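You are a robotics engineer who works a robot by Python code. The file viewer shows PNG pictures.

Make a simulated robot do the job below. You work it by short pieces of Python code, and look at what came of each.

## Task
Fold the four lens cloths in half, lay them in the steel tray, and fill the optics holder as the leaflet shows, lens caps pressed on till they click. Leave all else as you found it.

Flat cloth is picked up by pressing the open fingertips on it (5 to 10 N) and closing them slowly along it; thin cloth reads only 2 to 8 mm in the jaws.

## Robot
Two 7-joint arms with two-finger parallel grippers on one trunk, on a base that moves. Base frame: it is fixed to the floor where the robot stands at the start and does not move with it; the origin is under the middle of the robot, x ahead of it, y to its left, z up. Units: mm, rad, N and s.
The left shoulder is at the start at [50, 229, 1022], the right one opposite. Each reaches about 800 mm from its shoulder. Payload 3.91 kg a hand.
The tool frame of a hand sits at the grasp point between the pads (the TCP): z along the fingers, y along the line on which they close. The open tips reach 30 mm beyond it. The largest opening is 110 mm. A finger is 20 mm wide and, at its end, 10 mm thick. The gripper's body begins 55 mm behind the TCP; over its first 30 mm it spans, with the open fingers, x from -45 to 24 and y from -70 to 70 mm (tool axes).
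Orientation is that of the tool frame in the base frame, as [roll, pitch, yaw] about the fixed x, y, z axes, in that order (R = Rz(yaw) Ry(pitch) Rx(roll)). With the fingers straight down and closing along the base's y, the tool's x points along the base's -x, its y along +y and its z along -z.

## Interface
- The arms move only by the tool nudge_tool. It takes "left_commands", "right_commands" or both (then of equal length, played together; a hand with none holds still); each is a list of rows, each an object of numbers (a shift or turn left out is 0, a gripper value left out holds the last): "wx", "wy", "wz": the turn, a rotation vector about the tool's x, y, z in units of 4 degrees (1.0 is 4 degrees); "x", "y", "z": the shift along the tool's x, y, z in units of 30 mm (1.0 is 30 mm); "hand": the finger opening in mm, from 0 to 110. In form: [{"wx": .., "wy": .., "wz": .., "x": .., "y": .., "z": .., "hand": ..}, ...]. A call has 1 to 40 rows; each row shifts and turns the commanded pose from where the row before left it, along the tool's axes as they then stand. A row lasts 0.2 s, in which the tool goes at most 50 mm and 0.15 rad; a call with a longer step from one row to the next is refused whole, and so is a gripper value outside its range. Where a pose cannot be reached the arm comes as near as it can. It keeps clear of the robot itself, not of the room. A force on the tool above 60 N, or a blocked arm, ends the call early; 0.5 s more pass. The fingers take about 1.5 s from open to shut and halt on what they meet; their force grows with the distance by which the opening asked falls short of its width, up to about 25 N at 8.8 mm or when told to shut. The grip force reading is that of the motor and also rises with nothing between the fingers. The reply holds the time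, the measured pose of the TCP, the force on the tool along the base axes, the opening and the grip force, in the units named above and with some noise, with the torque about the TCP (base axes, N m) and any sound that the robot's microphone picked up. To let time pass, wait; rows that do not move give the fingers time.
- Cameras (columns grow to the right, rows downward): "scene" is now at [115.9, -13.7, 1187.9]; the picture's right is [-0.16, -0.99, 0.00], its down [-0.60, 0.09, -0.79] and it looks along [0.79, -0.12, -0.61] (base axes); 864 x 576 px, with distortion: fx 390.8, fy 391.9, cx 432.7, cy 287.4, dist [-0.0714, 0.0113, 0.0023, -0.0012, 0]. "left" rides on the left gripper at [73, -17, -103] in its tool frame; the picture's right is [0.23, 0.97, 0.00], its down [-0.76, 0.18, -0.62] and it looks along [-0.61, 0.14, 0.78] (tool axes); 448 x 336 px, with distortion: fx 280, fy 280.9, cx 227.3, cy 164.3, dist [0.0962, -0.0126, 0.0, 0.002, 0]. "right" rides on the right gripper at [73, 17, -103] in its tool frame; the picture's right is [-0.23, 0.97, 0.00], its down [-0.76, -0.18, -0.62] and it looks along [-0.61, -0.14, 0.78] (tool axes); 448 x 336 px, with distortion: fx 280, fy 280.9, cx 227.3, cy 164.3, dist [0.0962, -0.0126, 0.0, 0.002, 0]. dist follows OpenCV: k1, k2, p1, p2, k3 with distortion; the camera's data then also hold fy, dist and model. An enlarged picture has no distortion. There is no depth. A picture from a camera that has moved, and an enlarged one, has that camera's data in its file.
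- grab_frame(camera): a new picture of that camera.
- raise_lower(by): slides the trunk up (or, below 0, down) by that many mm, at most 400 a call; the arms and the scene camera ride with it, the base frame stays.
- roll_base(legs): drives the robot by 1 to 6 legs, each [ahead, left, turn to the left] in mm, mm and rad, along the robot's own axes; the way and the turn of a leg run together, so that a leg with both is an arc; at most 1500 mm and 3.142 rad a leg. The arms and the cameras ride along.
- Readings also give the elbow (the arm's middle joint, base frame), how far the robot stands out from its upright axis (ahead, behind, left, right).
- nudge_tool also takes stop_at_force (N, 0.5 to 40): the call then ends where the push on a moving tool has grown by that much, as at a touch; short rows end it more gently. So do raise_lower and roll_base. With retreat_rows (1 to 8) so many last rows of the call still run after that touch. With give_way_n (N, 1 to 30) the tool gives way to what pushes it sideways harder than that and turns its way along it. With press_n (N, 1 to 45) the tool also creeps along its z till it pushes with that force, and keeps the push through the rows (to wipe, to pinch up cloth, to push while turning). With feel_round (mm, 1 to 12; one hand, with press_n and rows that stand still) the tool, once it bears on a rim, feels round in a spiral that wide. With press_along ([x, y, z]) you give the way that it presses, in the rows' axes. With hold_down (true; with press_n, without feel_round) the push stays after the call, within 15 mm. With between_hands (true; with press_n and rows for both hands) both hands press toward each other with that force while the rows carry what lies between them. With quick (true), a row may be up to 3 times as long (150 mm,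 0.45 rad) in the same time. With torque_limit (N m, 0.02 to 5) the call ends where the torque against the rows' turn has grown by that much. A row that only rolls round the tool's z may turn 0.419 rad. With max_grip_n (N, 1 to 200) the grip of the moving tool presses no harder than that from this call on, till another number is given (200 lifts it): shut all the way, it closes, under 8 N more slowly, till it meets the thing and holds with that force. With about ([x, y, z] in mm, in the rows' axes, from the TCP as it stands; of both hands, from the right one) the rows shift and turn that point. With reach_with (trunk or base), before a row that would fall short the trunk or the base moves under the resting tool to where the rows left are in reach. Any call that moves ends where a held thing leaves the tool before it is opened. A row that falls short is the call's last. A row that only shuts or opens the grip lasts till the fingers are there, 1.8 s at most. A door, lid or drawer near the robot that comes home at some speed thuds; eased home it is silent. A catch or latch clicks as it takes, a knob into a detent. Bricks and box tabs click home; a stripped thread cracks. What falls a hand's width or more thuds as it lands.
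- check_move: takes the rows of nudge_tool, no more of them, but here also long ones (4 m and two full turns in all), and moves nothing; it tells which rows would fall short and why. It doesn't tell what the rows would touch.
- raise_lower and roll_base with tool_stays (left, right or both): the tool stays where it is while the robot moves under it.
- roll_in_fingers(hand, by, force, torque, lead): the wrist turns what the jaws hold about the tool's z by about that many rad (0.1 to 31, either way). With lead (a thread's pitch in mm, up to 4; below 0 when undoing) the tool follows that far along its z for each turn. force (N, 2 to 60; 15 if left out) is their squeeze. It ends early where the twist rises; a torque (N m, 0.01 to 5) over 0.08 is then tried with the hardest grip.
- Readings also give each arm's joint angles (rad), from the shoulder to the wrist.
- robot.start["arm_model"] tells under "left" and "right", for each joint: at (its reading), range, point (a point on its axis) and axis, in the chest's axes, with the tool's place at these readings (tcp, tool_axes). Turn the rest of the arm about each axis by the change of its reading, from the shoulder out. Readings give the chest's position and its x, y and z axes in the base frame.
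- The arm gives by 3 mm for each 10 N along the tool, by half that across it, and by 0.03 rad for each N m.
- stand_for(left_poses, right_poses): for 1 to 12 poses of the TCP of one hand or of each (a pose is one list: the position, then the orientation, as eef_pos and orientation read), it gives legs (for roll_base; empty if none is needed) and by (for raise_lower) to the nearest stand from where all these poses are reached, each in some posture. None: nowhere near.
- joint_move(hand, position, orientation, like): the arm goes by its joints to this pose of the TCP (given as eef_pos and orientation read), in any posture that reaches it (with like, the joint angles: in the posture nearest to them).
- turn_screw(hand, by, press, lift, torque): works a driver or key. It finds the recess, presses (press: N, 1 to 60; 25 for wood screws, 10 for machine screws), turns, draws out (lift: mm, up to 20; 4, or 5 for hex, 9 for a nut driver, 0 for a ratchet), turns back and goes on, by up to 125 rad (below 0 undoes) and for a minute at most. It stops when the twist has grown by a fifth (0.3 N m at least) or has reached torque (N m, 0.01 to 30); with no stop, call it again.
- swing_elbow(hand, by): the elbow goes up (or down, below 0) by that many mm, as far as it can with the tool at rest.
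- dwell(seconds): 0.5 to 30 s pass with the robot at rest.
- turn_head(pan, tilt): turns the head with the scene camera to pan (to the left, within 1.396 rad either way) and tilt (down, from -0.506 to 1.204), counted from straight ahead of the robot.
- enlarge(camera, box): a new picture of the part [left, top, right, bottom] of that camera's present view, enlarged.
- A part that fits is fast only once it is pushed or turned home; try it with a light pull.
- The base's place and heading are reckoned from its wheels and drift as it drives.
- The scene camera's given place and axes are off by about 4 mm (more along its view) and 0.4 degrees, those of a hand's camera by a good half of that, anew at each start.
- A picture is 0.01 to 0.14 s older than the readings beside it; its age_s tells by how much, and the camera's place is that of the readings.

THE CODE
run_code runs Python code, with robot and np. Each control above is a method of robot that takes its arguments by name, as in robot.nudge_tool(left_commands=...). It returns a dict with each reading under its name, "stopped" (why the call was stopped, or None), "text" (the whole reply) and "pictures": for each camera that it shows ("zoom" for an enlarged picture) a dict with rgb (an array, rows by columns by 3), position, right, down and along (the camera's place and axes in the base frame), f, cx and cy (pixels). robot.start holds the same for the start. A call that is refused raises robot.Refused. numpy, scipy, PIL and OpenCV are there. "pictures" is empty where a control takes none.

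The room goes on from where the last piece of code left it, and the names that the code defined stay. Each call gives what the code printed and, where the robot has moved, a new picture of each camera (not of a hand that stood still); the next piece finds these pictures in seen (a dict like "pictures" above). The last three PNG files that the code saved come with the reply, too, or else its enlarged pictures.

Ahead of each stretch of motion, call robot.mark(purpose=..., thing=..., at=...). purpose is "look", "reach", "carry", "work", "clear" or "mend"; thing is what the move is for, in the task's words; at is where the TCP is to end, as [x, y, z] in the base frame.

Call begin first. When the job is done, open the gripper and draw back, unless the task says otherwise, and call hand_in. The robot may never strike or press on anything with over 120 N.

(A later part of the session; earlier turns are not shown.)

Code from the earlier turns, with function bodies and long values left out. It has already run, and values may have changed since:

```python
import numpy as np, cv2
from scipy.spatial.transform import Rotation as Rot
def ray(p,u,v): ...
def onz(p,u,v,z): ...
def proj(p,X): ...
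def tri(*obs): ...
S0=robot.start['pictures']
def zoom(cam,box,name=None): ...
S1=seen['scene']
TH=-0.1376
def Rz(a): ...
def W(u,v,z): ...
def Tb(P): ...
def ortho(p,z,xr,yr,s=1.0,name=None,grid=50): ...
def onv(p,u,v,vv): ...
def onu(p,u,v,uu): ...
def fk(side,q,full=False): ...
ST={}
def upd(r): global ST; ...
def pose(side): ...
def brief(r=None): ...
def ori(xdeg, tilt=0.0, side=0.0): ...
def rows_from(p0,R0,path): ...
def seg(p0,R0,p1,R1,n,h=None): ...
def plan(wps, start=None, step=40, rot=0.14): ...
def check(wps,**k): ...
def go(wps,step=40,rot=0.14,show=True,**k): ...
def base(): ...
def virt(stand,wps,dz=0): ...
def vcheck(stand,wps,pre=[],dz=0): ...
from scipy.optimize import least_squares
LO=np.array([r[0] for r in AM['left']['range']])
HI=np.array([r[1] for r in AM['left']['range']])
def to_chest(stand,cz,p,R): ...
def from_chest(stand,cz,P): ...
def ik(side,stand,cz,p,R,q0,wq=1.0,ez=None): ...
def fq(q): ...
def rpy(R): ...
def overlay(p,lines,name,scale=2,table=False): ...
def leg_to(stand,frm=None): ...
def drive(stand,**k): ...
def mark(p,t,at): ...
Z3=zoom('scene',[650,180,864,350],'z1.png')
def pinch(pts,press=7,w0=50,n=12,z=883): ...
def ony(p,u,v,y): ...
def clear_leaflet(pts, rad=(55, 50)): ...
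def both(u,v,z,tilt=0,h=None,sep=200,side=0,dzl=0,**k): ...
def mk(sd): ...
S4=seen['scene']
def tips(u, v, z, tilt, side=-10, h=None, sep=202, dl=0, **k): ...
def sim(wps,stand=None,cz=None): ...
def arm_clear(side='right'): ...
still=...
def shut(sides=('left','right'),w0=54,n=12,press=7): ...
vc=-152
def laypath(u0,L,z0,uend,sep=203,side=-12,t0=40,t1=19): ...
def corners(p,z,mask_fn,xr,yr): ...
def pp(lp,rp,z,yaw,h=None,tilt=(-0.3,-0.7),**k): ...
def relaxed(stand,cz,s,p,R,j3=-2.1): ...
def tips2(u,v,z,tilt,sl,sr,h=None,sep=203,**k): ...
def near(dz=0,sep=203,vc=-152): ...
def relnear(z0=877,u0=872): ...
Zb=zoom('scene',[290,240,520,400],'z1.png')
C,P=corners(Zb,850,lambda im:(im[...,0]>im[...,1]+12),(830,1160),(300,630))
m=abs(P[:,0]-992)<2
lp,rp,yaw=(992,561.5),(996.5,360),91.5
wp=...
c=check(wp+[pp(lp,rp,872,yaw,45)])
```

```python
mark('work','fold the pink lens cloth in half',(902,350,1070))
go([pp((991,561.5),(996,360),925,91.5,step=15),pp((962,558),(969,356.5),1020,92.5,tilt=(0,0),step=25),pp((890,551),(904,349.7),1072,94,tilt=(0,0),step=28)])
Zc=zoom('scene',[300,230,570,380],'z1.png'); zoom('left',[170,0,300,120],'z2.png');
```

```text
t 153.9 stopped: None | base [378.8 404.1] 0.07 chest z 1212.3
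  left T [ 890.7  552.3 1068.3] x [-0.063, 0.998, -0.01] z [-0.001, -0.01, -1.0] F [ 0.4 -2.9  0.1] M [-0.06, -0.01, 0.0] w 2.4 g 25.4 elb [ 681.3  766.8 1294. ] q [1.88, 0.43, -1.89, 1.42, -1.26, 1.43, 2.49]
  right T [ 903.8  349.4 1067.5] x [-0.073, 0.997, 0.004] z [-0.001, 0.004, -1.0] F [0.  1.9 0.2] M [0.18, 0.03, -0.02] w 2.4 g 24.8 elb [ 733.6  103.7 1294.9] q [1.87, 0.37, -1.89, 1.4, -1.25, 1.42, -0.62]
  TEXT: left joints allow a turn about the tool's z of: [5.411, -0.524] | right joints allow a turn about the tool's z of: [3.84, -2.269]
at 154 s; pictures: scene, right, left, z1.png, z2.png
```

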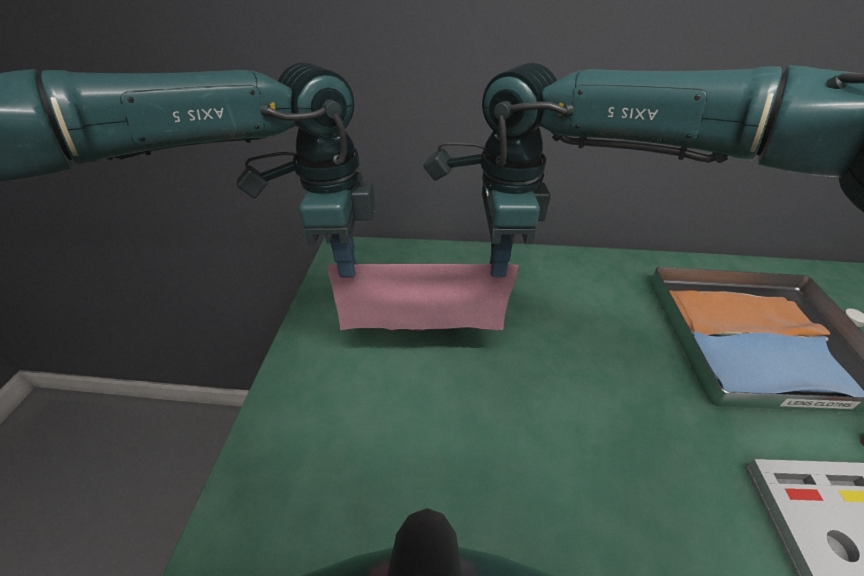

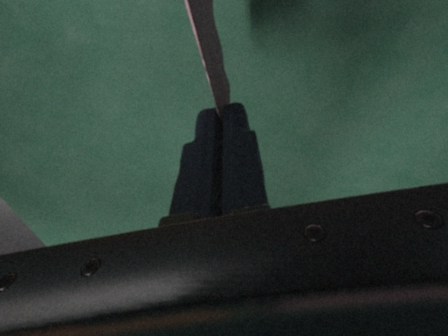

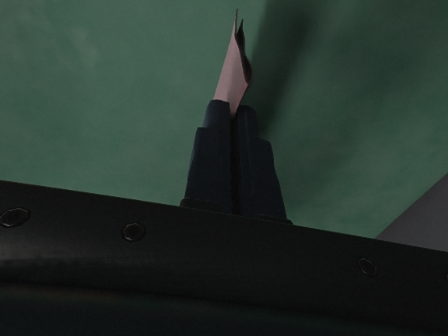

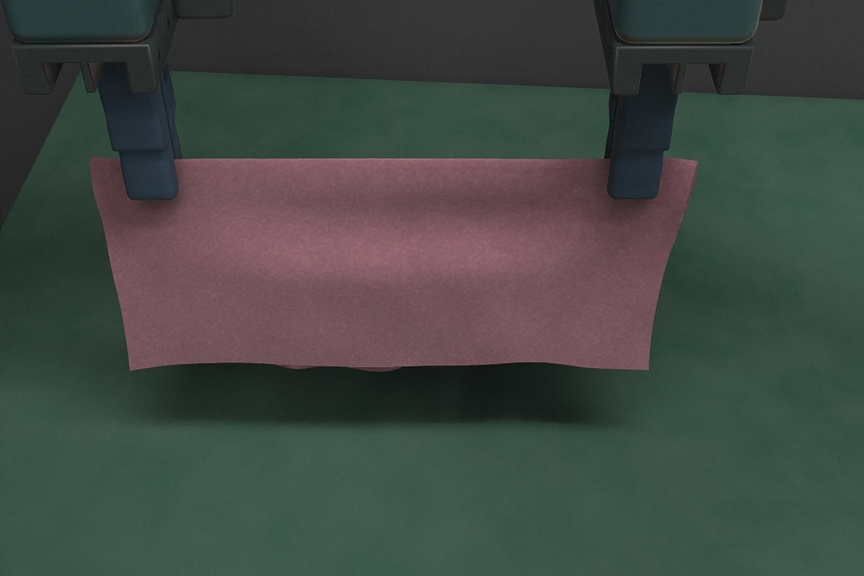

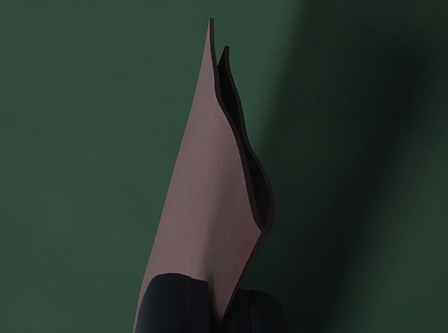

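```python
ap,_=near(sep=202)
ly1=[tips2(u,vc,z,t,0.7*s_,s_,sep=202,step=14) for u,z,t,s_ in[(970,970,22,-8),(943,948,17,-10),(916,921,13,-13)]]
ly2=[tips2(u,vc,z,t,0.7*s_,s_,sep=202,step=14) for u,z,t,s_ in[(890,898,10,-16),(876,882,9,-17)]]
mark('carry','pink lens cloth to the steel tray',ap[-1]['right'][0])
drive((357,100,-0.15))
c=check(ap+ly1+ly2)
if 'every row' in c['text']:
    go(ap); upd(robot.swing_elbow(hand='right',by=40)); print(arm_clear()); sim(ly1+ly2)
    Za=zoom('scene',[400,190,660,400],'z1.png')
```

```text
t 157.9 stopped: None | base [354.2  97. ] -0.155 chest z 1212.4
  left T [ 889.3  128.1 1068.2] x [0.163, 0.986, -0.011] z [-0.005, -0.01, -1.0] F [-0.4 -2.   0. ] M [-0.14, 0.01, 0.03] w 2.4 g 25.2 elb [ 733.3  384.2 1293.2] q [1.88, 0.43, -1.89, 1.42, -1.26, 1.43, 2.49]
  right T [ 856.9  -72.8 1067.1] x [0.154, 0.988, 0.004] z [0.001, 0.004, -1.0] F [ 0.3  2.2 -0.1] M [0.12, -0.02, 0.02] w 2.4 g 24.8 elb [ 635.4 -273.4 1294.9] q [1.87, 0.37, -1.89, 1.39, -1.25, 1.42, -0.62]
22 rows: every row is in reach
t 160.0 stopped: None | base [354.2  96.8] -0.155 chest z 1212.4
  left T [ 991.4  -48.9 1011.2] x [0.002, 0.994, -0.107] z [0.437, -0.097, -0.894] F [-0.4 -1.1  0.5] M [-0.1, 0.02, -0.05] w 2.4 g 25.0 elb [ 730.7  206.  1234.2] q [1.67, -0.14, -1.97, 0.74, -1.56, 1.05, 2.72]
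  right T [ 991.6 -250.4 1011.6] x [-0.005, 0.994, -0.108] z [0.436, -0.095, -0.895] F [-0.3  1.2  0.2] M [0.1, 0.03, 0.03] w 2.4 g 24.9 elb [ 624.6 -311.3 1238. ] q [1.69, 0.5, -1.93, 1.04, -1.6, 0.98, -1.15]
  TEXT: left joints allow a turn about the tool's z of: [5.585, -0.175] | right joints allow a turn about the tool's z of: [4.014, -1.745]
[138, 88]
left [(0.0, 0.89, 2.79, 296.0), (0.0, 0.97, 2.81, 295.0), (0.0, 1.06, 2.85, 295.0), (0.0, 1.15, 2.9, 297.0), (0.0, 1.19, 2.93, 297.0)]
right [(0.0, 1.18, -1.08, 87.0), (0.0, 1.24, -1.03, 81.0), (0.0, 1.3, -0.95, 75.0), (0.0, 1.36, -0.86, 72.0), (0.0, 1.4, -0.81, 67.0)]
at 161 s; pictures: scene, right, left, z1.png
```

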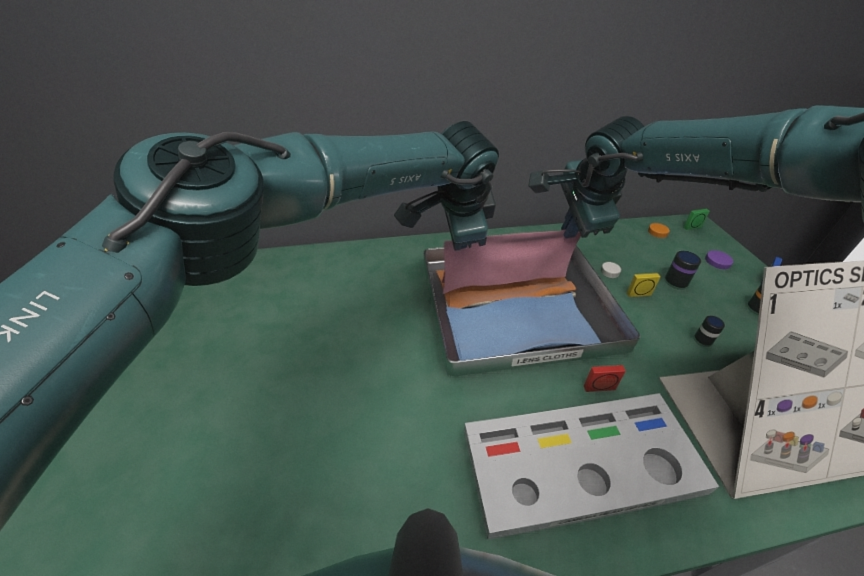

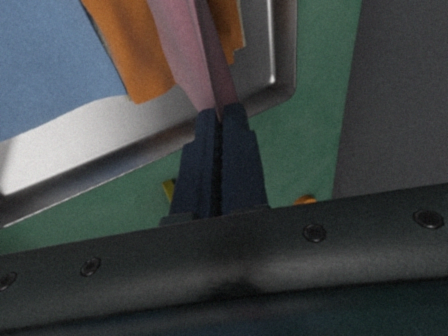

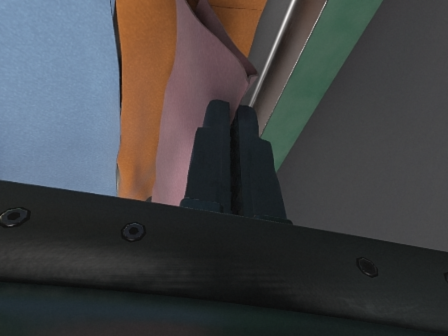

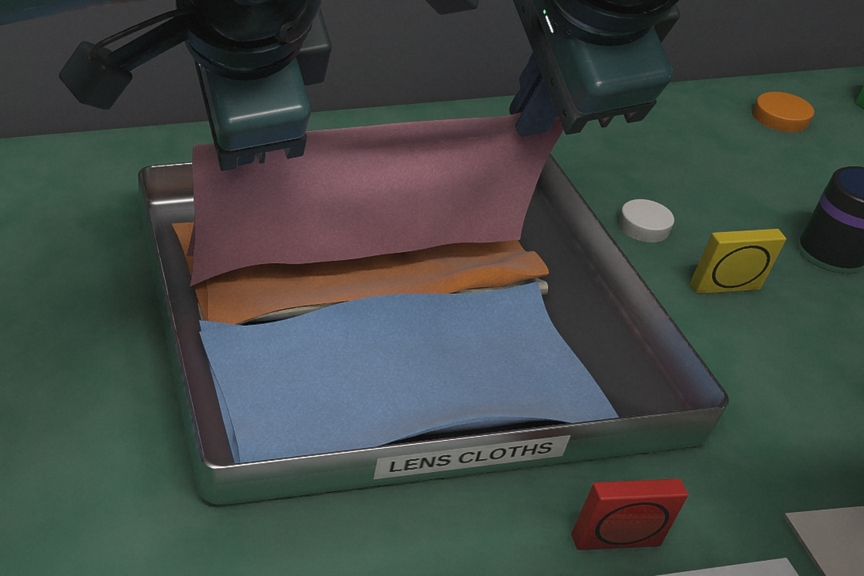

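```python
mark('carry','lay the pink lens cloth in the steel tray',ly2[-1]['right'][0])
go(ly1+ly2); print(arm_clear()); Za=zoom('scene',[420,230,660,400],'z1.png')
```

```text
t 164.7 stopped: None | base [354.2  96.7] -0.157 chest z 1211.3
  left T [871.6 -45.2 910.8] x [0.0, 0.978, -0.207] z [0.163, -0.204, -0.965] F [-0.3 -2.5 -0.2] M [-0.06, -0.07, 0.0] w 2.4 g 25.5 elb [ 745.7  257.8 1201.9] q [1.57, 0.03, -1.98, 1.2, -1.54, 0.95, 2.95]
  right T [ 871.4 -243.5  909.7] x [0.006, 0.958, -0.287] z [0.161, -0.284, -0.945] F [-0.3  1.7  0.6] M [0.23, -0.05, 0.01] w 2.4 g 25.1 elb [ 614.3 -324.9 1234.1] q [1.7, 0.55, -2.18, 1.41, -1.73, 1.12, -0.8]
  TEXT: left joints allow a turn about the tool's z of: [5.934, 0.0] | right joints allow a turn about the tool's z of: [3.84, -2.094]
[108, 36]
at 165 s; pictures: scene, right, left, z1.png
```

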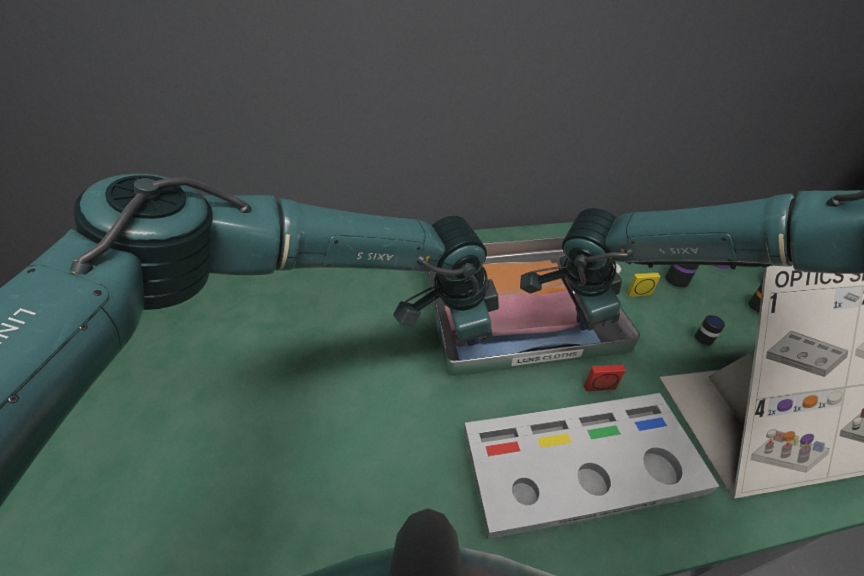

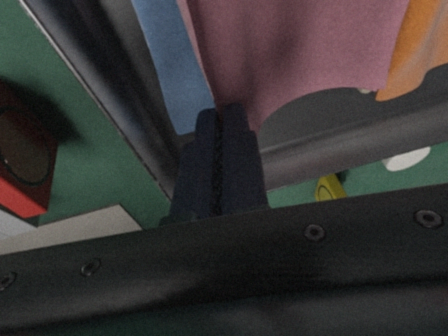

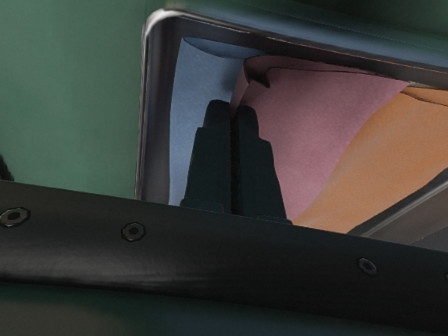

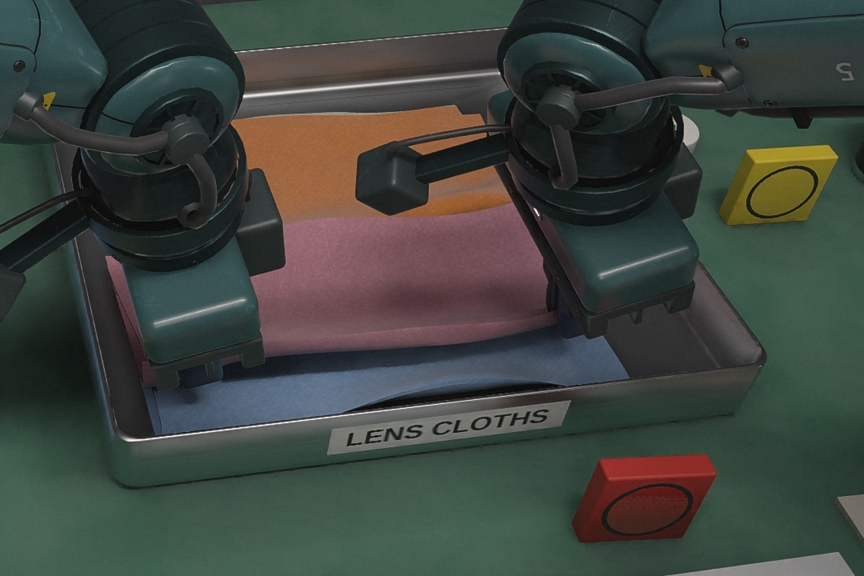

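```python
rel=relnear(882,876); rel[-1]=dict(left=((800,130,1060),ori(75),45),right=((830,-90,1060),ori(90),45),step=38)
sim(rel); c=check(rel)
if 'every row' in c['text']:
    mark('clear','pink lens cloth',rel[-1]['right'][0]); go(rel)
    Za=zoom('scene',[420,230,660,390],'z1.png'); ortho(Za,865,(820,1140),(-330,10),2.2,'a.png')
```

```text
left [(0.0, 1.19, 2.93, 298.0), (0.0, 1.21, 2.92, 297.0), (0.0, 1.22, 2.91, 292.0), (0.0, 1.2, 2.85, 294.0), (0.0, 1.82, 2.67, 437.0)]
right [(0.0, 1.4, -0.81, 36.0), (0.0, 1.42, -0.82, 39.0), (0.0, 1.44, -0.84, 42.0), (0.0, 1.42, -0.96, 60.0), (0.0, 1.54, -0.73, 147.0)]
16 rows: every row is in reach
t 168.4 stopped: None | base [354.2  96.7] -0.157 chest z 1211.9
  left T [ 800.5  130.6 1060.8] x [0.255, 0.967, -0.0] z [-0.002, 0.0, -1.0] F [0.2 0.2 0.2] M [-0.03, 0.03, -0.01] w 45.4 g 0.0 elb [ 720.8  415.7 1303.9] q [1.93, 0.54, -1.89, 1.82, -1.3, 1.38, 2.67]
  right T [ 830.1  -89.4 1059.2] x [-0.003, 1.0, -0.007] z [0.004, -0.007, -1.0] F [ 0.2 -0.8  0.1] M [0.1, 0.01, 0.01] w 45.4 g 0.1 elb [ 619.6 -297.8 1298.1] q [1.9, 0.46, -1.92, 1.55, -1.27, 1.39, -0.72]
  TEXT: left joints allow a turn about the tool's z of: [5.585, -0.349] | right joints allow a turn about the tool's z of: [4.014, -2.269]
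at 168 s; pictures: scene, right, left, z1.png, a.png
```

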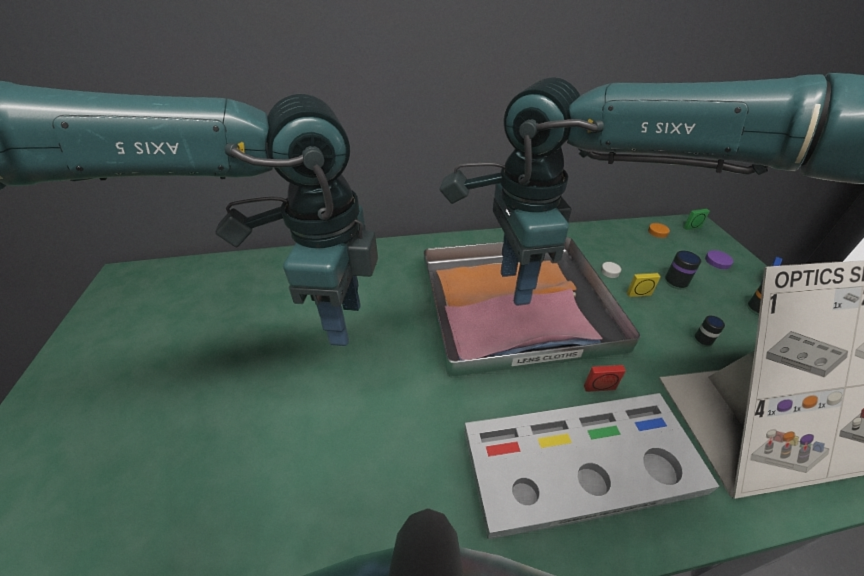

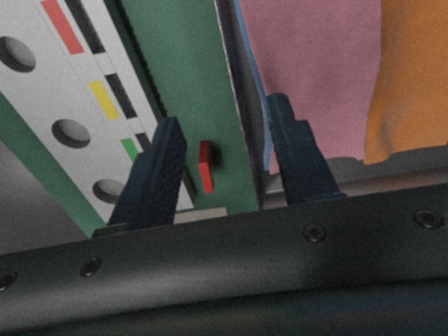

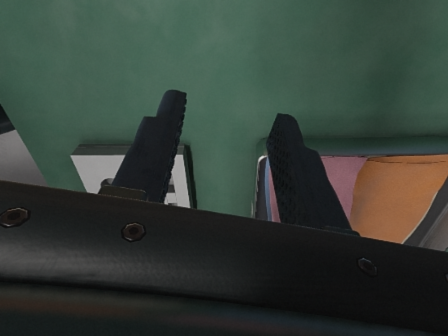

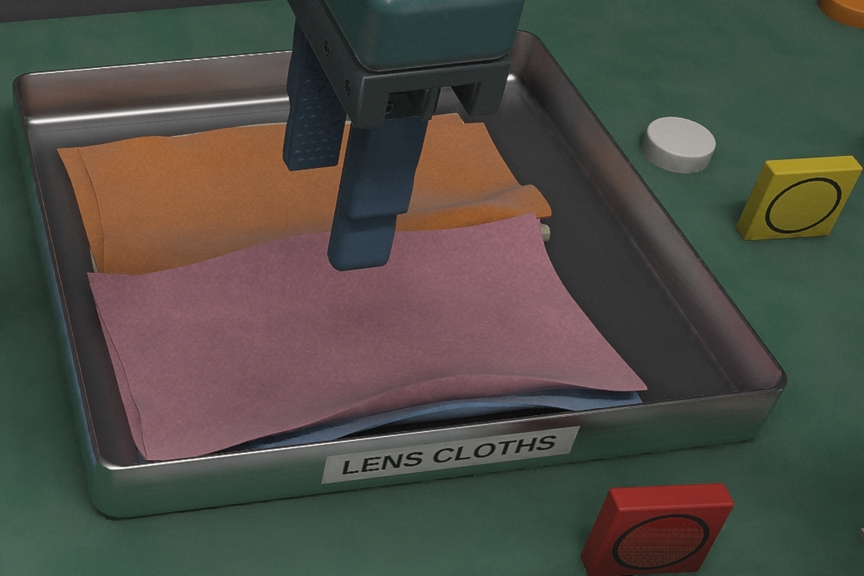

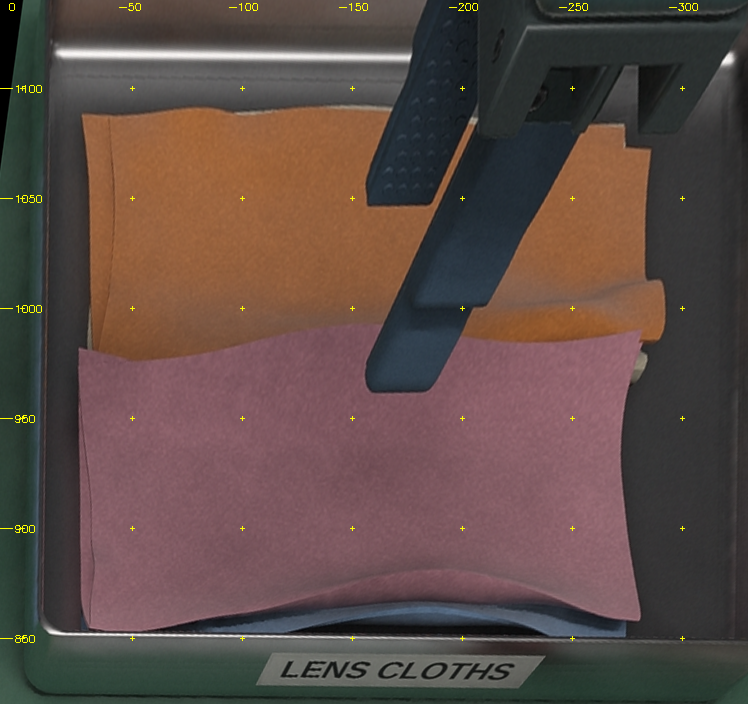

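```python
Zh=zoom('scene',[455,355,730,545],'z1.png')
Zp=zoom('scene',[595,200,795,350],'z2.png')
Zs=zoom('scene',[565,355,680,440],'z3.png')
```

```text
at 168 s; pictures: z1.png, z2.png, z3.png
```

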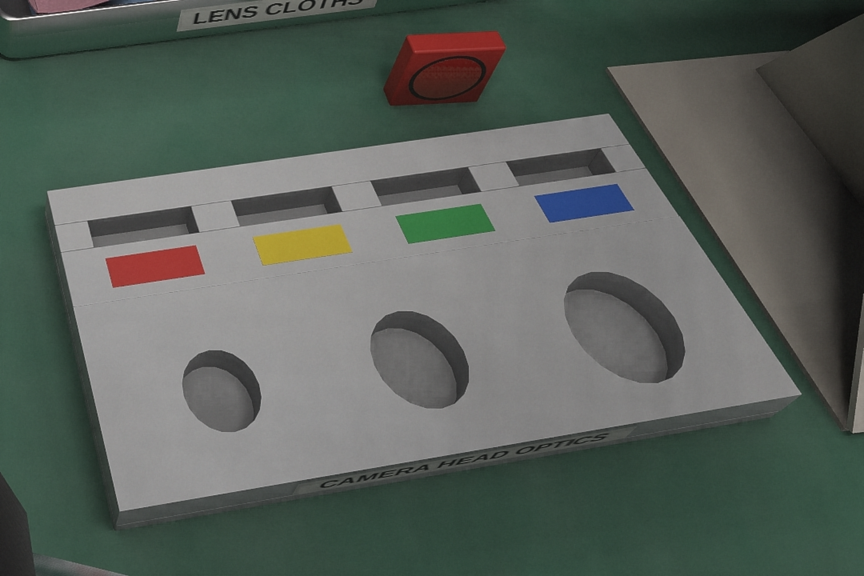

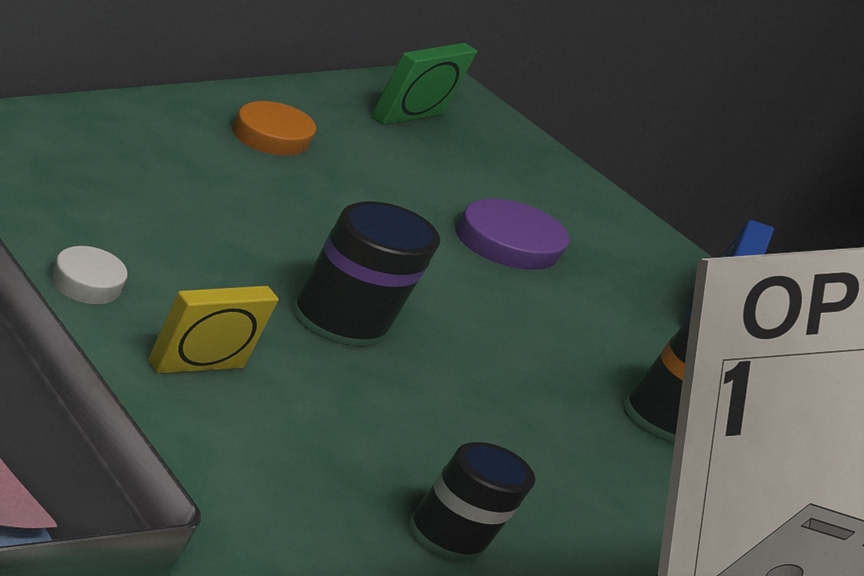

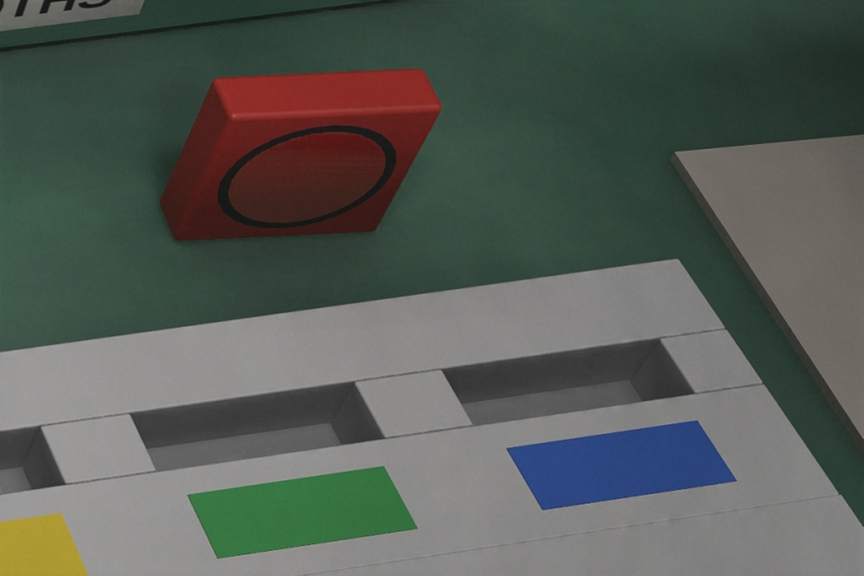

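```python
ZT=849.0
def height(p,bot,top,z0=ZT):
    B=onz(p,*bot,z0); o,d=ray(p,*top)
    t=((B-o)[:2]@d[:2])/(d[:2]@d[:2]); return Tb(B),round(float((o+t*d)[2]-z0),1)
print('holder',height(Zh,(775,413),(801,394)),height(Zh,(116,529),(118,511)))
print('filter',height(Zs,(174,240),(233,118)),height(Zs,(377,231),(441,107)),height(Zs,(160,202),(214,79)))
HT=873
print('holder corners',[Tb(onz(Zh,u,v,HT)) for u,v in[(48,191),(610,114),(801,394),(118,511)]])
for nm,cs in dict(red=[(88,220),(192,206),(199,232),(94,247)],yellow=[(232,201),(332,186),(342,211),(241,226)],green=[(370,180),(468,167),(481,191),(381,205)],blue=[(506,162),(601,148),(616,172),(519,185)]).items():
    print(nm,[Tb(onz(Zh,u,v,HT))[:2] for u,v in cs])
print('blue slot',[Tb(onz(Zs,u,v,HT))[:2] for u,v in[(442,370),(661,338),(695,393),(472,425)]])
print('depth',height(Zs,(629,380),(661,338),858),height(Zs,(629,380),(661,338),854))
print('red top',[Tb(onz(Zs,u,v,ZT+50))[:2] for u,v in[(233,118),(441,107),(425,69),(214,79)]])
ortho(Zh,HT,(580,780),(-330,10),3,'a.png',grid=20);
```

```text
holder (array([ 595.9, -310.9,  849. ]), 22.1) (array([599.1,  -8.7, 849. ]), 21.0)
filter (array([ 772.5, -213.2,  849. ]), 49.2) (array([ 767.1, -262.9,  849. ]), 48.8) (array([ 783.2, -214.7,  849. ]), 48.8)
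holder corners [array([739.3, -10.2, 873. ]), array([ 735.3, -312. ,  873. ]), array([ 595.1, -309.5,  873. ]), array([599. ,  -7.1, 873. ])]
red [array([721.3, -26. ]), array([720.3, -78.2]), array([706.8, -77.2]), array([707.6, -25.4])]
yellow [array([719.7, -98.5]), array([ 719.5, -150.4]), array([ 706.1, -149.8]), array([706.5, -98.3])]
green [array([ 719.5, -170.6]), array([ 718.4, -222.6]), array([ 705.2, -222.3]), array([ 706., -170.])]
blue [array([ 718. , -243.1]), array([ 717.6, -295.4]), array([ 704. , -294.7]), array([ 705.2, -242.7])]
blue slot [array([ 718., -243.]), array([ 717.6, -295.4]), array([ 704. , -294.7]), array([ 704.7, -242.4])]
depth (array([ 716.5, -293.1,  858. ]), 17.7) (array([ 718.4, -296. ,  854. ]), 17.9)
red top [array([ 771.6, -213.1]), array([ 766.9, -261.5]), array([ 777.4, -263.5]), array([ 782.5, -213.9])]
at 168 s; pictures: a.png
```

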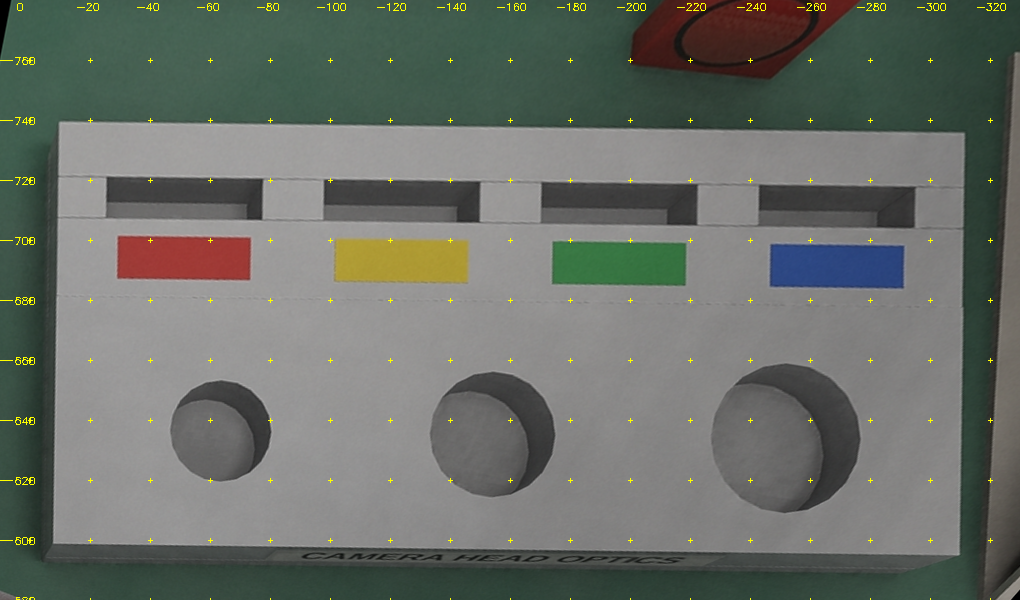

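```python
def circ(c,r,z,n=40): a=np.linspace(0,2*np.pi,n); return np.stack([c[0]+r*np.cos(a),c[1]+r*np.sin(a),np.full(n,z)],1)
def fitcirc(P):
    A=np.c_[2*P[:,0],2*P[:,1],np.ones(len(P))]; s=np.linalg.lstsq(A,(P[:,:2]**2).sum(1),rcond=None)[0]
    return s[:2],np.sqrt(s[2]+s[0]**2+s[1]**2)
def fitcyl(p,top,bot,z0=ZT):
    def f(x):
        T=np.array([Tb(onz(p,u,v,z0+x[3]))[:2] for u,v in top]);B=np.array([Tb(onz(p,u,v,z0))[:2] for u,v in bot])
        return np.r_[np.linalg.norm(T-x[:2],axis=1)-x[2],np.linalg.norm(B-x[:2],axis=1)-x[2]]
    c=Tb(onz(p,*np.mean(bot,0),z0)); s=least_squares(f,[c[0]+10,c[1]-10,20,30]); return s.x,round(float(np.abs(s.fun).max()),1)
print('purple lens',fitcyl(Zp,[(344,212),(370,201),(410,210),(439,236),(420,254),(365,243)],[(297,308),(315,333),(355,346),(385,340)]))
print('white lens',fitcyl(Zp,[(457,453),(480,442),(515,453),(535,478),(515,492),(475,480)],[(412,525),(428,548),(460,558),(483,551)]))
print('white cap',fitcyl(Zp,[(56,260),(82,246),(115,255),(127,272),(105,288),(70,280)],[(54,278),(70,297),(100,303),(120,296)]))
print('orange cap',fitcyl(Zp,[(238,112),(262,101),(300,110),(316,127),(295,140),(255,131)],[(234,128),(250,147),(285,155),(308,146)]))
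print('purple cap',fitcyl(Zp,[(463,211),(490,198),(540,208),(570,236),(545,253),(490,240)],[(457,231),(480,255),(530,268),(558,260)]))
print('yellow',[Tb(onz(Zp,u,v,ZT))[:2] for u,v in[(157,373),(244,367)]],[Tb(onz(Zp,u,v,ZT+49))[:2] for u,v in[(188,305),(278,300),(270,286),(180,291)]])
print('green',[Tb(onz(Zp,u,v,ZT))[:2] for u,v in[(383,124),(445,113)]],[Tb(onz(Zp,u,v,ZT+49))[:2] for u,v in[(414,60),(477,50),(467,43),(404,52)]])
print('blue top',[Tb(onz(Zp,u,v,ZT+49))[:2] for u,v in[(750,220),(774,226)]],[Tb(onz(S4,u,v,ZT+49))[:2] for u,v in[(781,286),(772,302)]])
print('orange lens',fitcirc(np.array([Tb(onz(Z3,u,v,ZT)) for u,v in[(717,350),(735,372),(770,388),(800,388)]])))
```

```text
purple lens (array([ 990.7, -528.2,   24. ,   64.7]), 1.2)
white lens (array([ 835.8, -476.9,   16. ,   47.2]), 0.8)
white cap (array([1045.1, -401.5,   19.9,   10.9]), 1.5)
orange cap (array([1171.1, -601.9,   23.8,   12. ]), 1.4)
purple cap (array([1042. , -675.5,   28.2,   11.6]), 1.4)
yellow [array([ 964.8, -399.7]), array([ 961.7, -449.5])] [array([ 964.3, -399.1]), array([ 960.6, -448.1]), array([ 972. , -450.9]), array([ 975.7, -401.3])]
green [array([1171.7, -686. ]), array([1177.5, -737.2])] [array([1172.5, -685.1]), array([1177.6, -735.2]), array([1187. , -735.1]), array([1183. , -685.5])]
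blue top [array([ 982.9, -753.3]), array([ 975.8, -761.8])] [array([ 985.4, -750.3]), array([ 943.7, -696.5])]
orange lens (array([ 898.5, -642.6]), np.float64(19.33760899214643))
at 168 s; pictures: none, as the robot has not moved
```

```python
def leaf_dist(P):
    P=np.atleast_2d(P); u=P[:,0]+0.045*(-333-P[:,1]); z=P[:,2]
    T=np.array([[588,850],[734,1119],[785,850]],float); Q=np.stack([u,z],1); d=np.full(len(P),1e9); ins=np.ones(len(P),bool)
    for i in range(3):
        a,b=T[i],T[(i+1)%3]; e=b-a; t=np.clip((Q-a)@e/(e@e),0,1); d=np.minimum(d,np.linalg.norm(Q-(a+t[:,None]*e),axis=1)); ins&=((Q-a)@np.array([e[1],-e[0]]))>0
    d[ins]=0; dv=np.maximum(np.maximum(P[:,1]+331,-760-P[:,1]),0)
    return np.hypot(d,dv)
def hand_pts(side):
    B=[[x,y,z] for x in(-45,24) for y in(-70,0,70) for z in(-55,-85)]+[[x,y,z] for x in(-30,30) for y in(-62,0,62) for z in(-85,-118)]+[[-66,y,z] for y in(-22,22) for z in(-70,-120)]
    cy=-17 if side=='left' else 17
    B+=[[x,cy+y,z] for x in(62,108) for y in(-24,24) for z in(-95,-140)]
    return np.array(B,float)
def clearance(side,pts,p,R):
    Rt=Rz(-TH)@R; H=hand_pts(side)@Rt.T+p
    ch=leaf_dist(H).min()
    t=np.linspace(0,1,12)[:,None]
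    ca=min((leaf_dist(pts[1]+t*(pts[3]-pts[1]))-58).min(),(leaf_dist(pts[3]+t*(pts[5]-pts[3]))-(58-12*t[:,0])).min(),(leaf_dist(pts[5]+t*(p-120*Rt[:,2]-pts[5]))-48).min())
    return round(float(ch)),round(float(ca))
def natural(stand,cz,s,p,R):
    # posture like the one the controller settles in
    pc,Rc=to_chest(stand,cz,p,R); best=None
    for q7 in(-1.5,0.5,2.3):
        q0=np.array([1.65,0.4,-2.0,1.3,-1.5,1.1,q7])
        def f(q):
            t,Rt=fk(s,q); return np.concatenate([t-pc,Rot.from_matrix(Rt@Rc.T).as_rotvec()*300,[(q[2]+2.0)*10]])
        sol=least_squares(f,q0,bounds=(LO+0.03,HI-0.03),max_nfev=40); e=np.linalg.norm(sol.fun[:6])
        if best is None or e<best[0]-0.1: best=(e,sol.x)
        if e<0.5: break
    e,q=best; pts=from_chest(stand,cz,fk(s,q,True)[2])
    return e,q,pts
def ev(stand,cz,s,p,R):
    e,q,pts=natural(stand,cz,s,np.array(p,float),R)
    return 'e%d j4 %.2f j2 %.2f j7 %.1f cl %s'%(round(e),q[3],q[1],q[6],clearance(s,pts,np.array(p,float),R))
import time; t0=time.time()
for stand,cz in [((375,-200,0),1280),((375,-120,-0.06),1280)]:
    print(stand,cz,'RIGHT')
    for nm,p,R in [('red',(775,-238,895),ori(84,0,-12)),('yellow',(968,-425,895),ori(86,0,-12)),('wl',(836,-477,892),ori(90)),('pl',(991,-528,905),ori(180,15)),('ol',(898,-643,900),ori(90)),('wc',(1045,-401,884),ori(180,25)),
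                    ('sl red',(714,-52,900),ori(90,0,-12)),('sl blue',(711,-269,900),ori(90,0,-12)),('h w',(636,-63,900),ori(90)),('h p',(634,-252,910),ori(90,0,-12))]:
        print('   ',nm,ev(stand,cz,'right',p,R))
for stand,cz in [((375,-330,0),1280),((360,-400,-0.12),1280)]:
    print(stand,cz,'LEFT')
    for nm,p,R in [('red',(775,-238,895),ori(84,0,-12)),('yellow',(968,-425,895),ori(86,0,-12)),('wl',(836,-477,892),ori(45)),('pl',(991,-528,905),ori(0,15,-10)),('wc',(1045,-401,884),ori(0,25)),
                    ('sl red',(714,-52,900),ori(90,0,-12)),('sl blue',(711,-269,900),ori(90,0,-12)),('h w',(636,-63,900),ori(45)),('h p',(634,-252,910),ori(90,0,-12))]:
        print('   ',nm,ev(stand,cz,'left',p,R))
print(time.time()-t0)
```

```text
(375, -200, 0) 1280 RIGHT
    red e0 j4 1.55 j2 0.17 j7 0.0 cl (46, -19)
    yellow e0 j4 0.77 j2 0.27 j7 -0.9 cl (132, 24)
    wl e0 j4 1.58 j2 0.83 j7 -0.8 cl (5, -10)
    pl e0 j4 0.96 j2 0.61 j7 -2.8 cl (101, 24)
    ol e0 j4 1.01 j2 0.87 j7 -1.5 cl (74, 9)
    wc e0 j4 0.72 j2 0.28 j7 -2.5 cl (124, 7)
    sl red e0 j4 1.09 j2 -0.37 j7 -0.0 cl (229, 23)
    sl blue e0 j4 1.85 j2 0.30 j7 0.1 cl (12, -27)
    h w e0 j4 1.55 j2 -0.26 j7 0.3 cl (202, 24)
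    h p e0 j4 2.04 j2 0.24 j7 0.3 cl (30, 4)
(375, -120, -0.06) 1280 RIGHT
    red e0 j4 1.66 j2 0.34 j7 -0.1 cl (46, -21)
    yellow e0 j4 0.63 j2 0.28 j7 -1.1 cl (132, 12)
    wl e0 j4 1.44 j2 0.87 j7 -1.0 cl (5, -17)
    pl e4 j4 0.59 j2 0.43 j7 3.0 cl (101, 28)
    ol e0 j4 0.54 j2 0.70 j7 -1.8 cl (74, -3)
    wc e0 j4 0.53 j2 0.27 j7 -2.9 cl (124, -7)
    sl red e0 j4 1.39 j2 -0.21 j7 0.0 cl (229, 46)
    sl blue e0 j4 1.94 j2 0.50 j7 -0.1 cl (12, -12)
    h w e0 j4 1.79 j2 -0.05 j7 0.3 cl (202, 19)
    h p e0 j4 2.17 j2 0.48 j7 0.2 cl (30, 28)
(375, -330, 0) 1280 LEFT
    red e0 j4 1.78 j2 0.57 j7 2.7 cl (46, 71)
    yellow e29 j4 0.18 j2 -0.37 j7 2.0 cl (132, 19)
    wl e1 j4 0.67 j2 -0.37 j7 1.9 cl (0, -26)
    pl e69 j4 0.46 j2 -0.37 j7 0.9 cl (144, -9)
    wc e42 j4 0.20 j2 -0.37 j7 0.8 cl (170, 8)
    sl red e0 j4 2.02 j2 1.21 j7 2.4 cl (229, 256)
    sl blue e1 j4 1.98 j2 0.35 j7 -3.0 cl (12, 39)
    h w e0 j4 2.30 j2 1.22 j7 2.0 cl (187, 225)
    h p e0 j4 2.25 j2 0.64 j7 -2.9 cl (30, 67)
(360, -400, -0.12) 1280 LEFT
    red e0 j4 1.88 j2 0.93 j7 2.6 cl (46, 71)
    yellow e0 j4 0.45 j2 -0.04 j7 2.0 cl (132, 33)
    wl e0 j4 1.13 j2 0.02 j7 2.1 cl (0, 8)
    pl e14 j4 0.13 j2 -0.36 j7 0.7 cl (144, -12)
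    wc e3 j4 0.13 j2 -0.20 j7 0.6 cl (170, -18)
    sl red e0 j4 1.94 j2 1.50 j7 2.1 cl (229, 256)
    sl blue e0 j4 2.09 j2 0.93 j7 3.0 cl (12, 39)
    h w e0 j4 2.25 j2 1.58 j7 1.8 cl (187, 225)
    h p e0 j4 2.35 j2 0.95 j7 -3.0 cl (30, 67)
1.8984193801879883
at 168 s; pictures: none, as the robot has not moved
```

```python
def clearance(side,pts,p,R):
    Rt=Rz(-TH)@R; H=hand_pts(side)@Rt.T+p
    ch=leaf_dist(H).min()
    t=np.linspace(0,1,14)[:,None]
    ca=min((leaf_dist(pts[1]+t*(pts[3]-pts[1]))-55).min(),(leaf_dist(pts[3]+t*(pts[5]-pts[3]))-(52-12*t[:,0])).min(),(leaf_dist(pts[5]+t*(p-120*Rt[:,2]-pts[5]))-42).min())
    return round(float(ch)),round(float(ca))
def natural(stand,cz,s,p,R,j3=-2.05):
    pc,Rc=to_chest(stand,cz,p,R); best=None
    for q7 in(-1.5,0.5,2.3):
        q0=np.array([1.65,0.4,j3,1.3,-1.5,1.1,q7])
        def f(q):
            t,Rt=fk(s,q); return np.concatenate([t-pc,Rot.from_matrix(Rt@Rc.T).as_rotvec()*300,[(q[2]-j3)*10]])
        sol=least_squares(f,q0,bounds=(LO+0.03,HI-0.03),max_nfev=25); e=np.linalg.norm(sol.fun[:6])
        if best is None or e<best[0]-0.1: best=(e,sol.x)
        if e<0.5: break
    e,q=best; pts=from_chest(stand,cz,fk(s,q,True)[2])
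    return e,q,pts
print('wall',[Tb(onz(S0['scene'],u,v,0))[:2] for u,v in[(300,349),(500,346),(780,339)]],[Tb(onz(S1,u,v,0))[:2] for u,v in[(600,311),(660,281)]])
parts=dict(yellow=((968,-425,895),[(86,0,0),(86,0,-12)]),wl=((836,-477,895),[(90,0,0),(90,-8,0),(90,0,-15),(90,0,15)]),pl=((991,-528,910),[(90,0,0),(90,0,-12)]),ol=((898,-643,903),[(90,0,0),(90,0,15)]),wc=((1045,-401,882),[(0,15,0),(0,22,0)]),pc=((1042,-675,882),[(0,15,0),(0,22,0)]),blue=((965,-735,895),[(45,0,0)]))
t0=time.time()
for nm,(p,oris) in parts.items():
    p=np.array(p,float)
    for s in('left','right'):
        res=[]
        for o in oris:
            for dv in(-150,-75,0,75,150,225):
                v=p[1]+(229 if s=='right' else -229)+dv*(1 if s=='right' else -1)
                if v<-600: continue
                e,q,pts=natural((378,v,0),1283,s,p,ori(*o))
                if e<0.5 and q[3]>0.4: c=clearance(s,pts,p,ori(*o)); res.append((c[1],c[0],o,round(v),round(q[3],2)))
        res.sort(key=lambda x:-x[0]); print(nm,s,[(a,b,c,int(d),float(e)) for a,b,c,d,e in res[:3]])
print(time.time()-t0)
```

```text
wall [array([1259.9,  536. ]), array([1262.7, -301.9]), array([ 1267.3, -1584.9])] [array([ 1202.6, -1898.2]), array([ 1221.5, -2581.5])]
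yellow left [(42, 132, (86, 0, -12), -504, 0.7), (37, 132, (86, 0, -12), -579, 0.8), (36, 133, (86, 0, 0), -579, 0.77)]
yellow right [(39, 133, (86, 0, 0), -271, 0.77), (39, 133, (86, 0, 0), -196, 0.82), (36, 132, (86, 0, -12), -196, 0.79)]
wl left [(34, 15, (90, -8, 0), -556, 1.35), (19, 5, (90, 0, 0), -556, 1.48), (17, 6, (90, 0, 15), -556, 1.37)]
wl right [(34, 15, (90, -8, 0), -398, 1.35), (28, 15, (90, -8, 0), -323, 1.45), (25, 5, (90, 0, 0), -398, 1.48)]
pl left []
pl right [(45, 163, (90, 0, 0), -299, 0.63), (42, 163, (90, 0, 0), -374, 0.57), (41, 161, (90, 0, -12), -299, 0.6)]
ol left []
ol right [(62, 76, (90, 0, 15), -564, 1.24), (55, 75, (90, 0, 0), -564, 1.18), (49, 75, (90, 0, 0), -489, 1.28)]
wc left [(14, 175, (0, 22, 0), -555, 0.59)]
wc right [(17, 175, (0, 22, 0), -172, 0.66), (16, 175, (0, 22, 0), -247, 0.59), (12, 175, (0, 22, 0), -97, 0.59)]
pc left []
pc right [(24, 184, (0, 22, 0), -521, 0.63), (24, 184, (0, 22, 0), -446, 0.69), (18, 184, (0, 22, 0), -371, 0.63)]
blue left []
blue right [(74, 133, (45, 0, 0), -581, 0.8), (59, 133, (45, 0, 0), -506, 0.85), (42, 133, (45, 0, 0), -431, 0.8)]
3.8446402549743652
at 168 s; pictures: none, as the robot has not moved
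```

```python
def ev(stand,cz,s,p,R,j3=-2.05):
    e,q,pts=natural(stand,cz,s,np.array(p,float),R,j3)
    return 'e%d j4 %.2f j2 %.2f j7 %.1f cl %s elb %s'%(round(e),q[3],q[1],q[6],clearance(s,pts,np.array(p,float),R),np.round(pts[3]))
print('here'); 
for nm,p,R in [('red',(775,-238,895),ori(84,0,-15)),('red0',(775,-238,895),ori(84,0,0)),('sl red',(714,-52,900),ori(90,0,-15)),('sl green',(712,-196,900),ori(90,0,0)),('h o',(635,-154,905),ori(90)),('h p',(634,-252,910),ori(90,0,-12))]:
    print('   ',nm,ev(base(),1211,'right',p,R))
for stand in [(330,-100,0),(300,0,0),(300,-60,-0.1)]:
  print(stand)
  for s,nm,p,R in [('right','sl green',(712,-196,900),ori(90,0,-12)),('right','h o',(635,-154,905),ori(90)),('right','h p',(634,-252,910),ori(90,0,-12)),('left','sl blue',(711,-269,900),ori(90,0,-15)),('left','h p',(634,-252,920),ori(90,0,-12)),('left','h w',(636,-63,920),ori(60))]:
    print('   ',s,nm,ev(stand,1283,s,p,R))
for stand in [(700,-1000,1.1),(760,-1020,1.35),(780,-1000,1.57),(650,-1050,0.9)]:
  print(stand)
  for s,nm,p,R in [('right','green',(1180,-710,895),ori(96)),('right','o cap',(1171,-602,882),ori(120)),('left','blue',(965,-735,895),ori(50)),('left','p cap',(1042,-675,882),ori(60))]:
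    print('   ',s,nm,ev(stand,1283,s,p,R))
```

```text
here
    red e0 j4 1.71 j2 0.74 j7 -0.6 cl (50, 37) elb [ 574. -369. 1211.]
    red0 e0 j4 1.67 j2 0.85 j7 -0.8 cl (30, 11) elb [ 549. -389. 1213.]
    sl red e0 j4 1.88 j2 0.32 j7 -0.1 cl (233, 92) elb [ 651. -265. 1217.]
    sl green e0 j4 1.97 j2 0.92 j7 -0.7 cl (69, 60) elb [ 530. -402. 1213.]
    h o e0 j4 2.28 j2 0.96 j7 -0.4 cl (111, 115) elb [ 519. -409. 1205.]
    h p e0 j4 2.25 j2 1.16 j7 -0.6 cl (30, 73) elb [ 462. -433. 1206.]
(330, -100, 0)
    right sl green e0 j4 1.75 j2 0.35 j7 -0.1 cl (85, 25) elb [ 673. -417. 1231.]
    right h o e0 j4 2.01 j2 0.37 j7 0.2 cl (111, 48) elb [ 669. -425. 1220.]
    right h p e0 j4 2.11 j2 0.59 j7 0.1 cl (30, 54) elb [ 641. -486. 1221.]
    left sl blue e1 j4 1.23 j2 -0.36 j7 3.0 cl (16, 51) elb [ 665.    5. 1277.]
    left h p e0 j4 1.56 j2 -0.19 j7 -2.9 cl (32, 75) elb [ 678.   53. 1240.]
    left h w e0 j4 2.00 j2 0.31 j7 2.8 cl (194, 232) elb [ 677.  207. 1235.]
(300, 0, 0)
    right sl green e0 j4 1.76 j2 0.62 j7 -0.3 cl (85, 58) elb [ 609. -394. 1239.]
    right h o e0 j4 2.06 j2 0.71 j7 -0.1 cl (111, 91) elb [ 591. -418. 1231.]
    right h p e0 j4 2.09 j2 0.91 j7 -0.2 cl (30, 73) elb [ 549. -463. 1238.]
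    left sl blue e37 j4 0.87 j2 -0.37 j7 2.8 cl (16, 51) elb [ 596.   98. 1146.]
    left h p e14 j4 1.09 j2 -0.37 j7 3.0 cl (32, 75) elb [ 573.   98. 1110.]
    left h w e0 j4 1.65 j2 -0.02 j7 2.8 cl (194, 232) elb [ 658.  204. 1247.]
(300, -60, -0.1)
    right sl green e0 j4 1.60 j2 0.31 j7 -0.3 cl (85, 54) elb [ 615. -399. 1235.]
    right h o e0 j4 1.90 j2 0.38 j7 -0.0 cl (111, 84) elb [ 605. -421. 1231.]
    right h p e0 j4 1.98 j2 0.58 j7 -0.1 cl (30, 73) elb [ 575. -473. 1233.]
    left sl blue e0 j4 1.05 j2 -0.24 j7 3.0 cl (16, 51) elb [ 652.   42. 1218.]
    left h p e0 j4 1.41 j2 -0.20 j7 -2.9 cl (32, 75) elb [ 661.   54. 1242.]
    left h w e0 j4 1.90 j2 0.29 j7 2.8 cl (194, 232) elb [ 678.  203. 1243.]
(700, -1000, 1.1)
    right green e0 j4 1.49 j2 0.82 j7 0.1 cl (352, 354) elb [1219. -960. 1248.]
    right o cap e0 j4 0.96 j2 0.44 j7 -0.5 cl (337, 349) elb [1159. -861. 1224.]
    left blue e0 j4 1.35 j2 -0.20 j7 1.4 cl (132, 40) elb [ 721. -624. 1222.]
    left p cap e4 j4 0.70 j2 -0.37 j7 1.1 cl (202, 0) elb [ 751. -684. 1164.]
(760, -1020, 1.35)
    right green e0 j4 1.79 j2 1.11 j7 0.4 cl (352, 369) elb [1291. -934. 1252.]
    right o cap e0 j4 1.35 j2 0.77 j7 -0.1 cl (337, 369) elb [1244. -841. 1239.]
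    left blue e0 j4 1.37 j2 -0.26 j7 1.2 cl (132, 33) elb [ 706. -662. 1218.]
    left p cap e19 j4 0.86 j2 -0.37 j7 1.0 cl (202, -31) elb [ 729. -713. 1139.]
(780, -1000, 1.57)
    right green e0 j4 2.03 j2 1.49 j7 0.6 cl (352, 338) elb [1316. -910. 1264.]
    right o cap e0 j4 1.67 j2 1.16 j7 0.1 cl (337, 338) elb [1287. -815. 1250.]
    left blue e0 j4 1.32 j2 -0.37 j7 1.1 cl (132, -8) elb [ 681. -690. 1174.]
    left p cap e55 j4 1.08 j2 -0.37 j7 1.0 cl (202, -46) elb [ 682. -727. 1111.]
(650, -1050, 0.9)
    right green e0 j4 0.76 j2 0.29 j7 -0.3 cl (352, 376) elb [1101. -967. 1220.]
    right o cap e48 j4 0.13 j2 -0.09 j7 -1.0 cl (337, 277) elb [1005. -897. 1182.]
    left blue e0 j4 1.23 j2 -0.04 j7 1.3 cl (132, 43) elb [ 714. -649. 1227.]
    left p cap e3 j4 0.32 j2 -0.37 j7 0.9 cl (202, 22) elb [ 767. -743. 1182.]
at 168 s; pictures: none, as the robot has not moved
```

```python
def ori2(xdeg,lean=0.0,lev=0.0): return ori(xdeg)@Rot.from_euler('x',np.radians(lev)).as_matrix()@Rot.from_euler('y',np.radians(lean)).as_matrix()
def tcp_for(tip,R): return np.array(tip,float)-30*Tb(R[:,2])
def state_clear(s):
    pts=from_chest(base(),ST['chest position'][2],fk(s,ST[s+'_joint angles'],True)[2]); p,R=pose(s); return clearance(s,pts,Tb(p),R)
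def sim(wps,stand=None,cz=None):
    for s in('left','right'):
        if s not in wps[0]: continue
        q=np.array(ST[s+'_joint angles']); o=[]
        for w in wps:
            if s not in w: continue
            q,e,pts=ik(s,base() if stand is None else stand,cz or ST['chest position'][2],w[s][0],w[s][1],q)
            o.append('e%d j4 %.2f j7 %.1f cl%s'%(round(e),q[3],q[6],clearance(s,pts,np.array(w[s][0],float),w[s][1])))
        print(s,o)
Rg=ori2(84.3,-15,0.5)
wp=[dict(right=(tcp_for((780,-215,960),Rg),ori2(85,-12,0.5),40)),dict(right=(tcp_for((772,-241,912),Rg),Rg,40),step=22)]
sim(wp+[dict(right=(tcp_for((772,-241,875),Rg),Rg,40))]); c=check(wp)
if 'every row' in c['text']:
    mark('reach','red filter',wp[-1]['right'][0]); go(wp); print(state_clear('right'))
    Zr=zoom('right',[130,20,330,170],'z1.png')
```

```text
right ['e0 j4 1.75 j7 -0.6 cl(76, 91)', 'e0 j4 1.74 j7 -0.6 cl(54, 59)', 'e0 j4 1.70 j7 -0.6 cl(54, 46)']
7 rows: every row is in reach
t 170.2 stopped: None | base [354.2  96.7] -0.157 chest z 1212.1
  left T [ 800.6  130.2 1060.4] x [0.255, 0.967, 0.002] z [-0.003, 0.003, -1.0] F [-0.2  0.2  0.2] M [-0.03, -0.02, 0.01] w 45.4 g 0.1 elb [ 720.8  414.8 1303.8] q [1.93, 0.53, -1.89, 1.81, -1.29, 1.38, 2.67]
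  right T [ 772.  -233.2  940.9] x [0.091, 0.963, -0.255] z [-0.035, -0.253, -0.967] F [-0.2 -0.3  0.2] M [0.05, -0.03, -0.01] w 40.5 g 0.1 elb [ 576.9 -361.4 1259.9] q [1.81, 0.71, -2.19, 1.75, -1.61, 1.31, -0.62]
  TEXT: right joints allow a turn about the tool's z of: [3.665, -2.269]
(54, 59)
at 170 s; pictures: scene, right, z1.png
```

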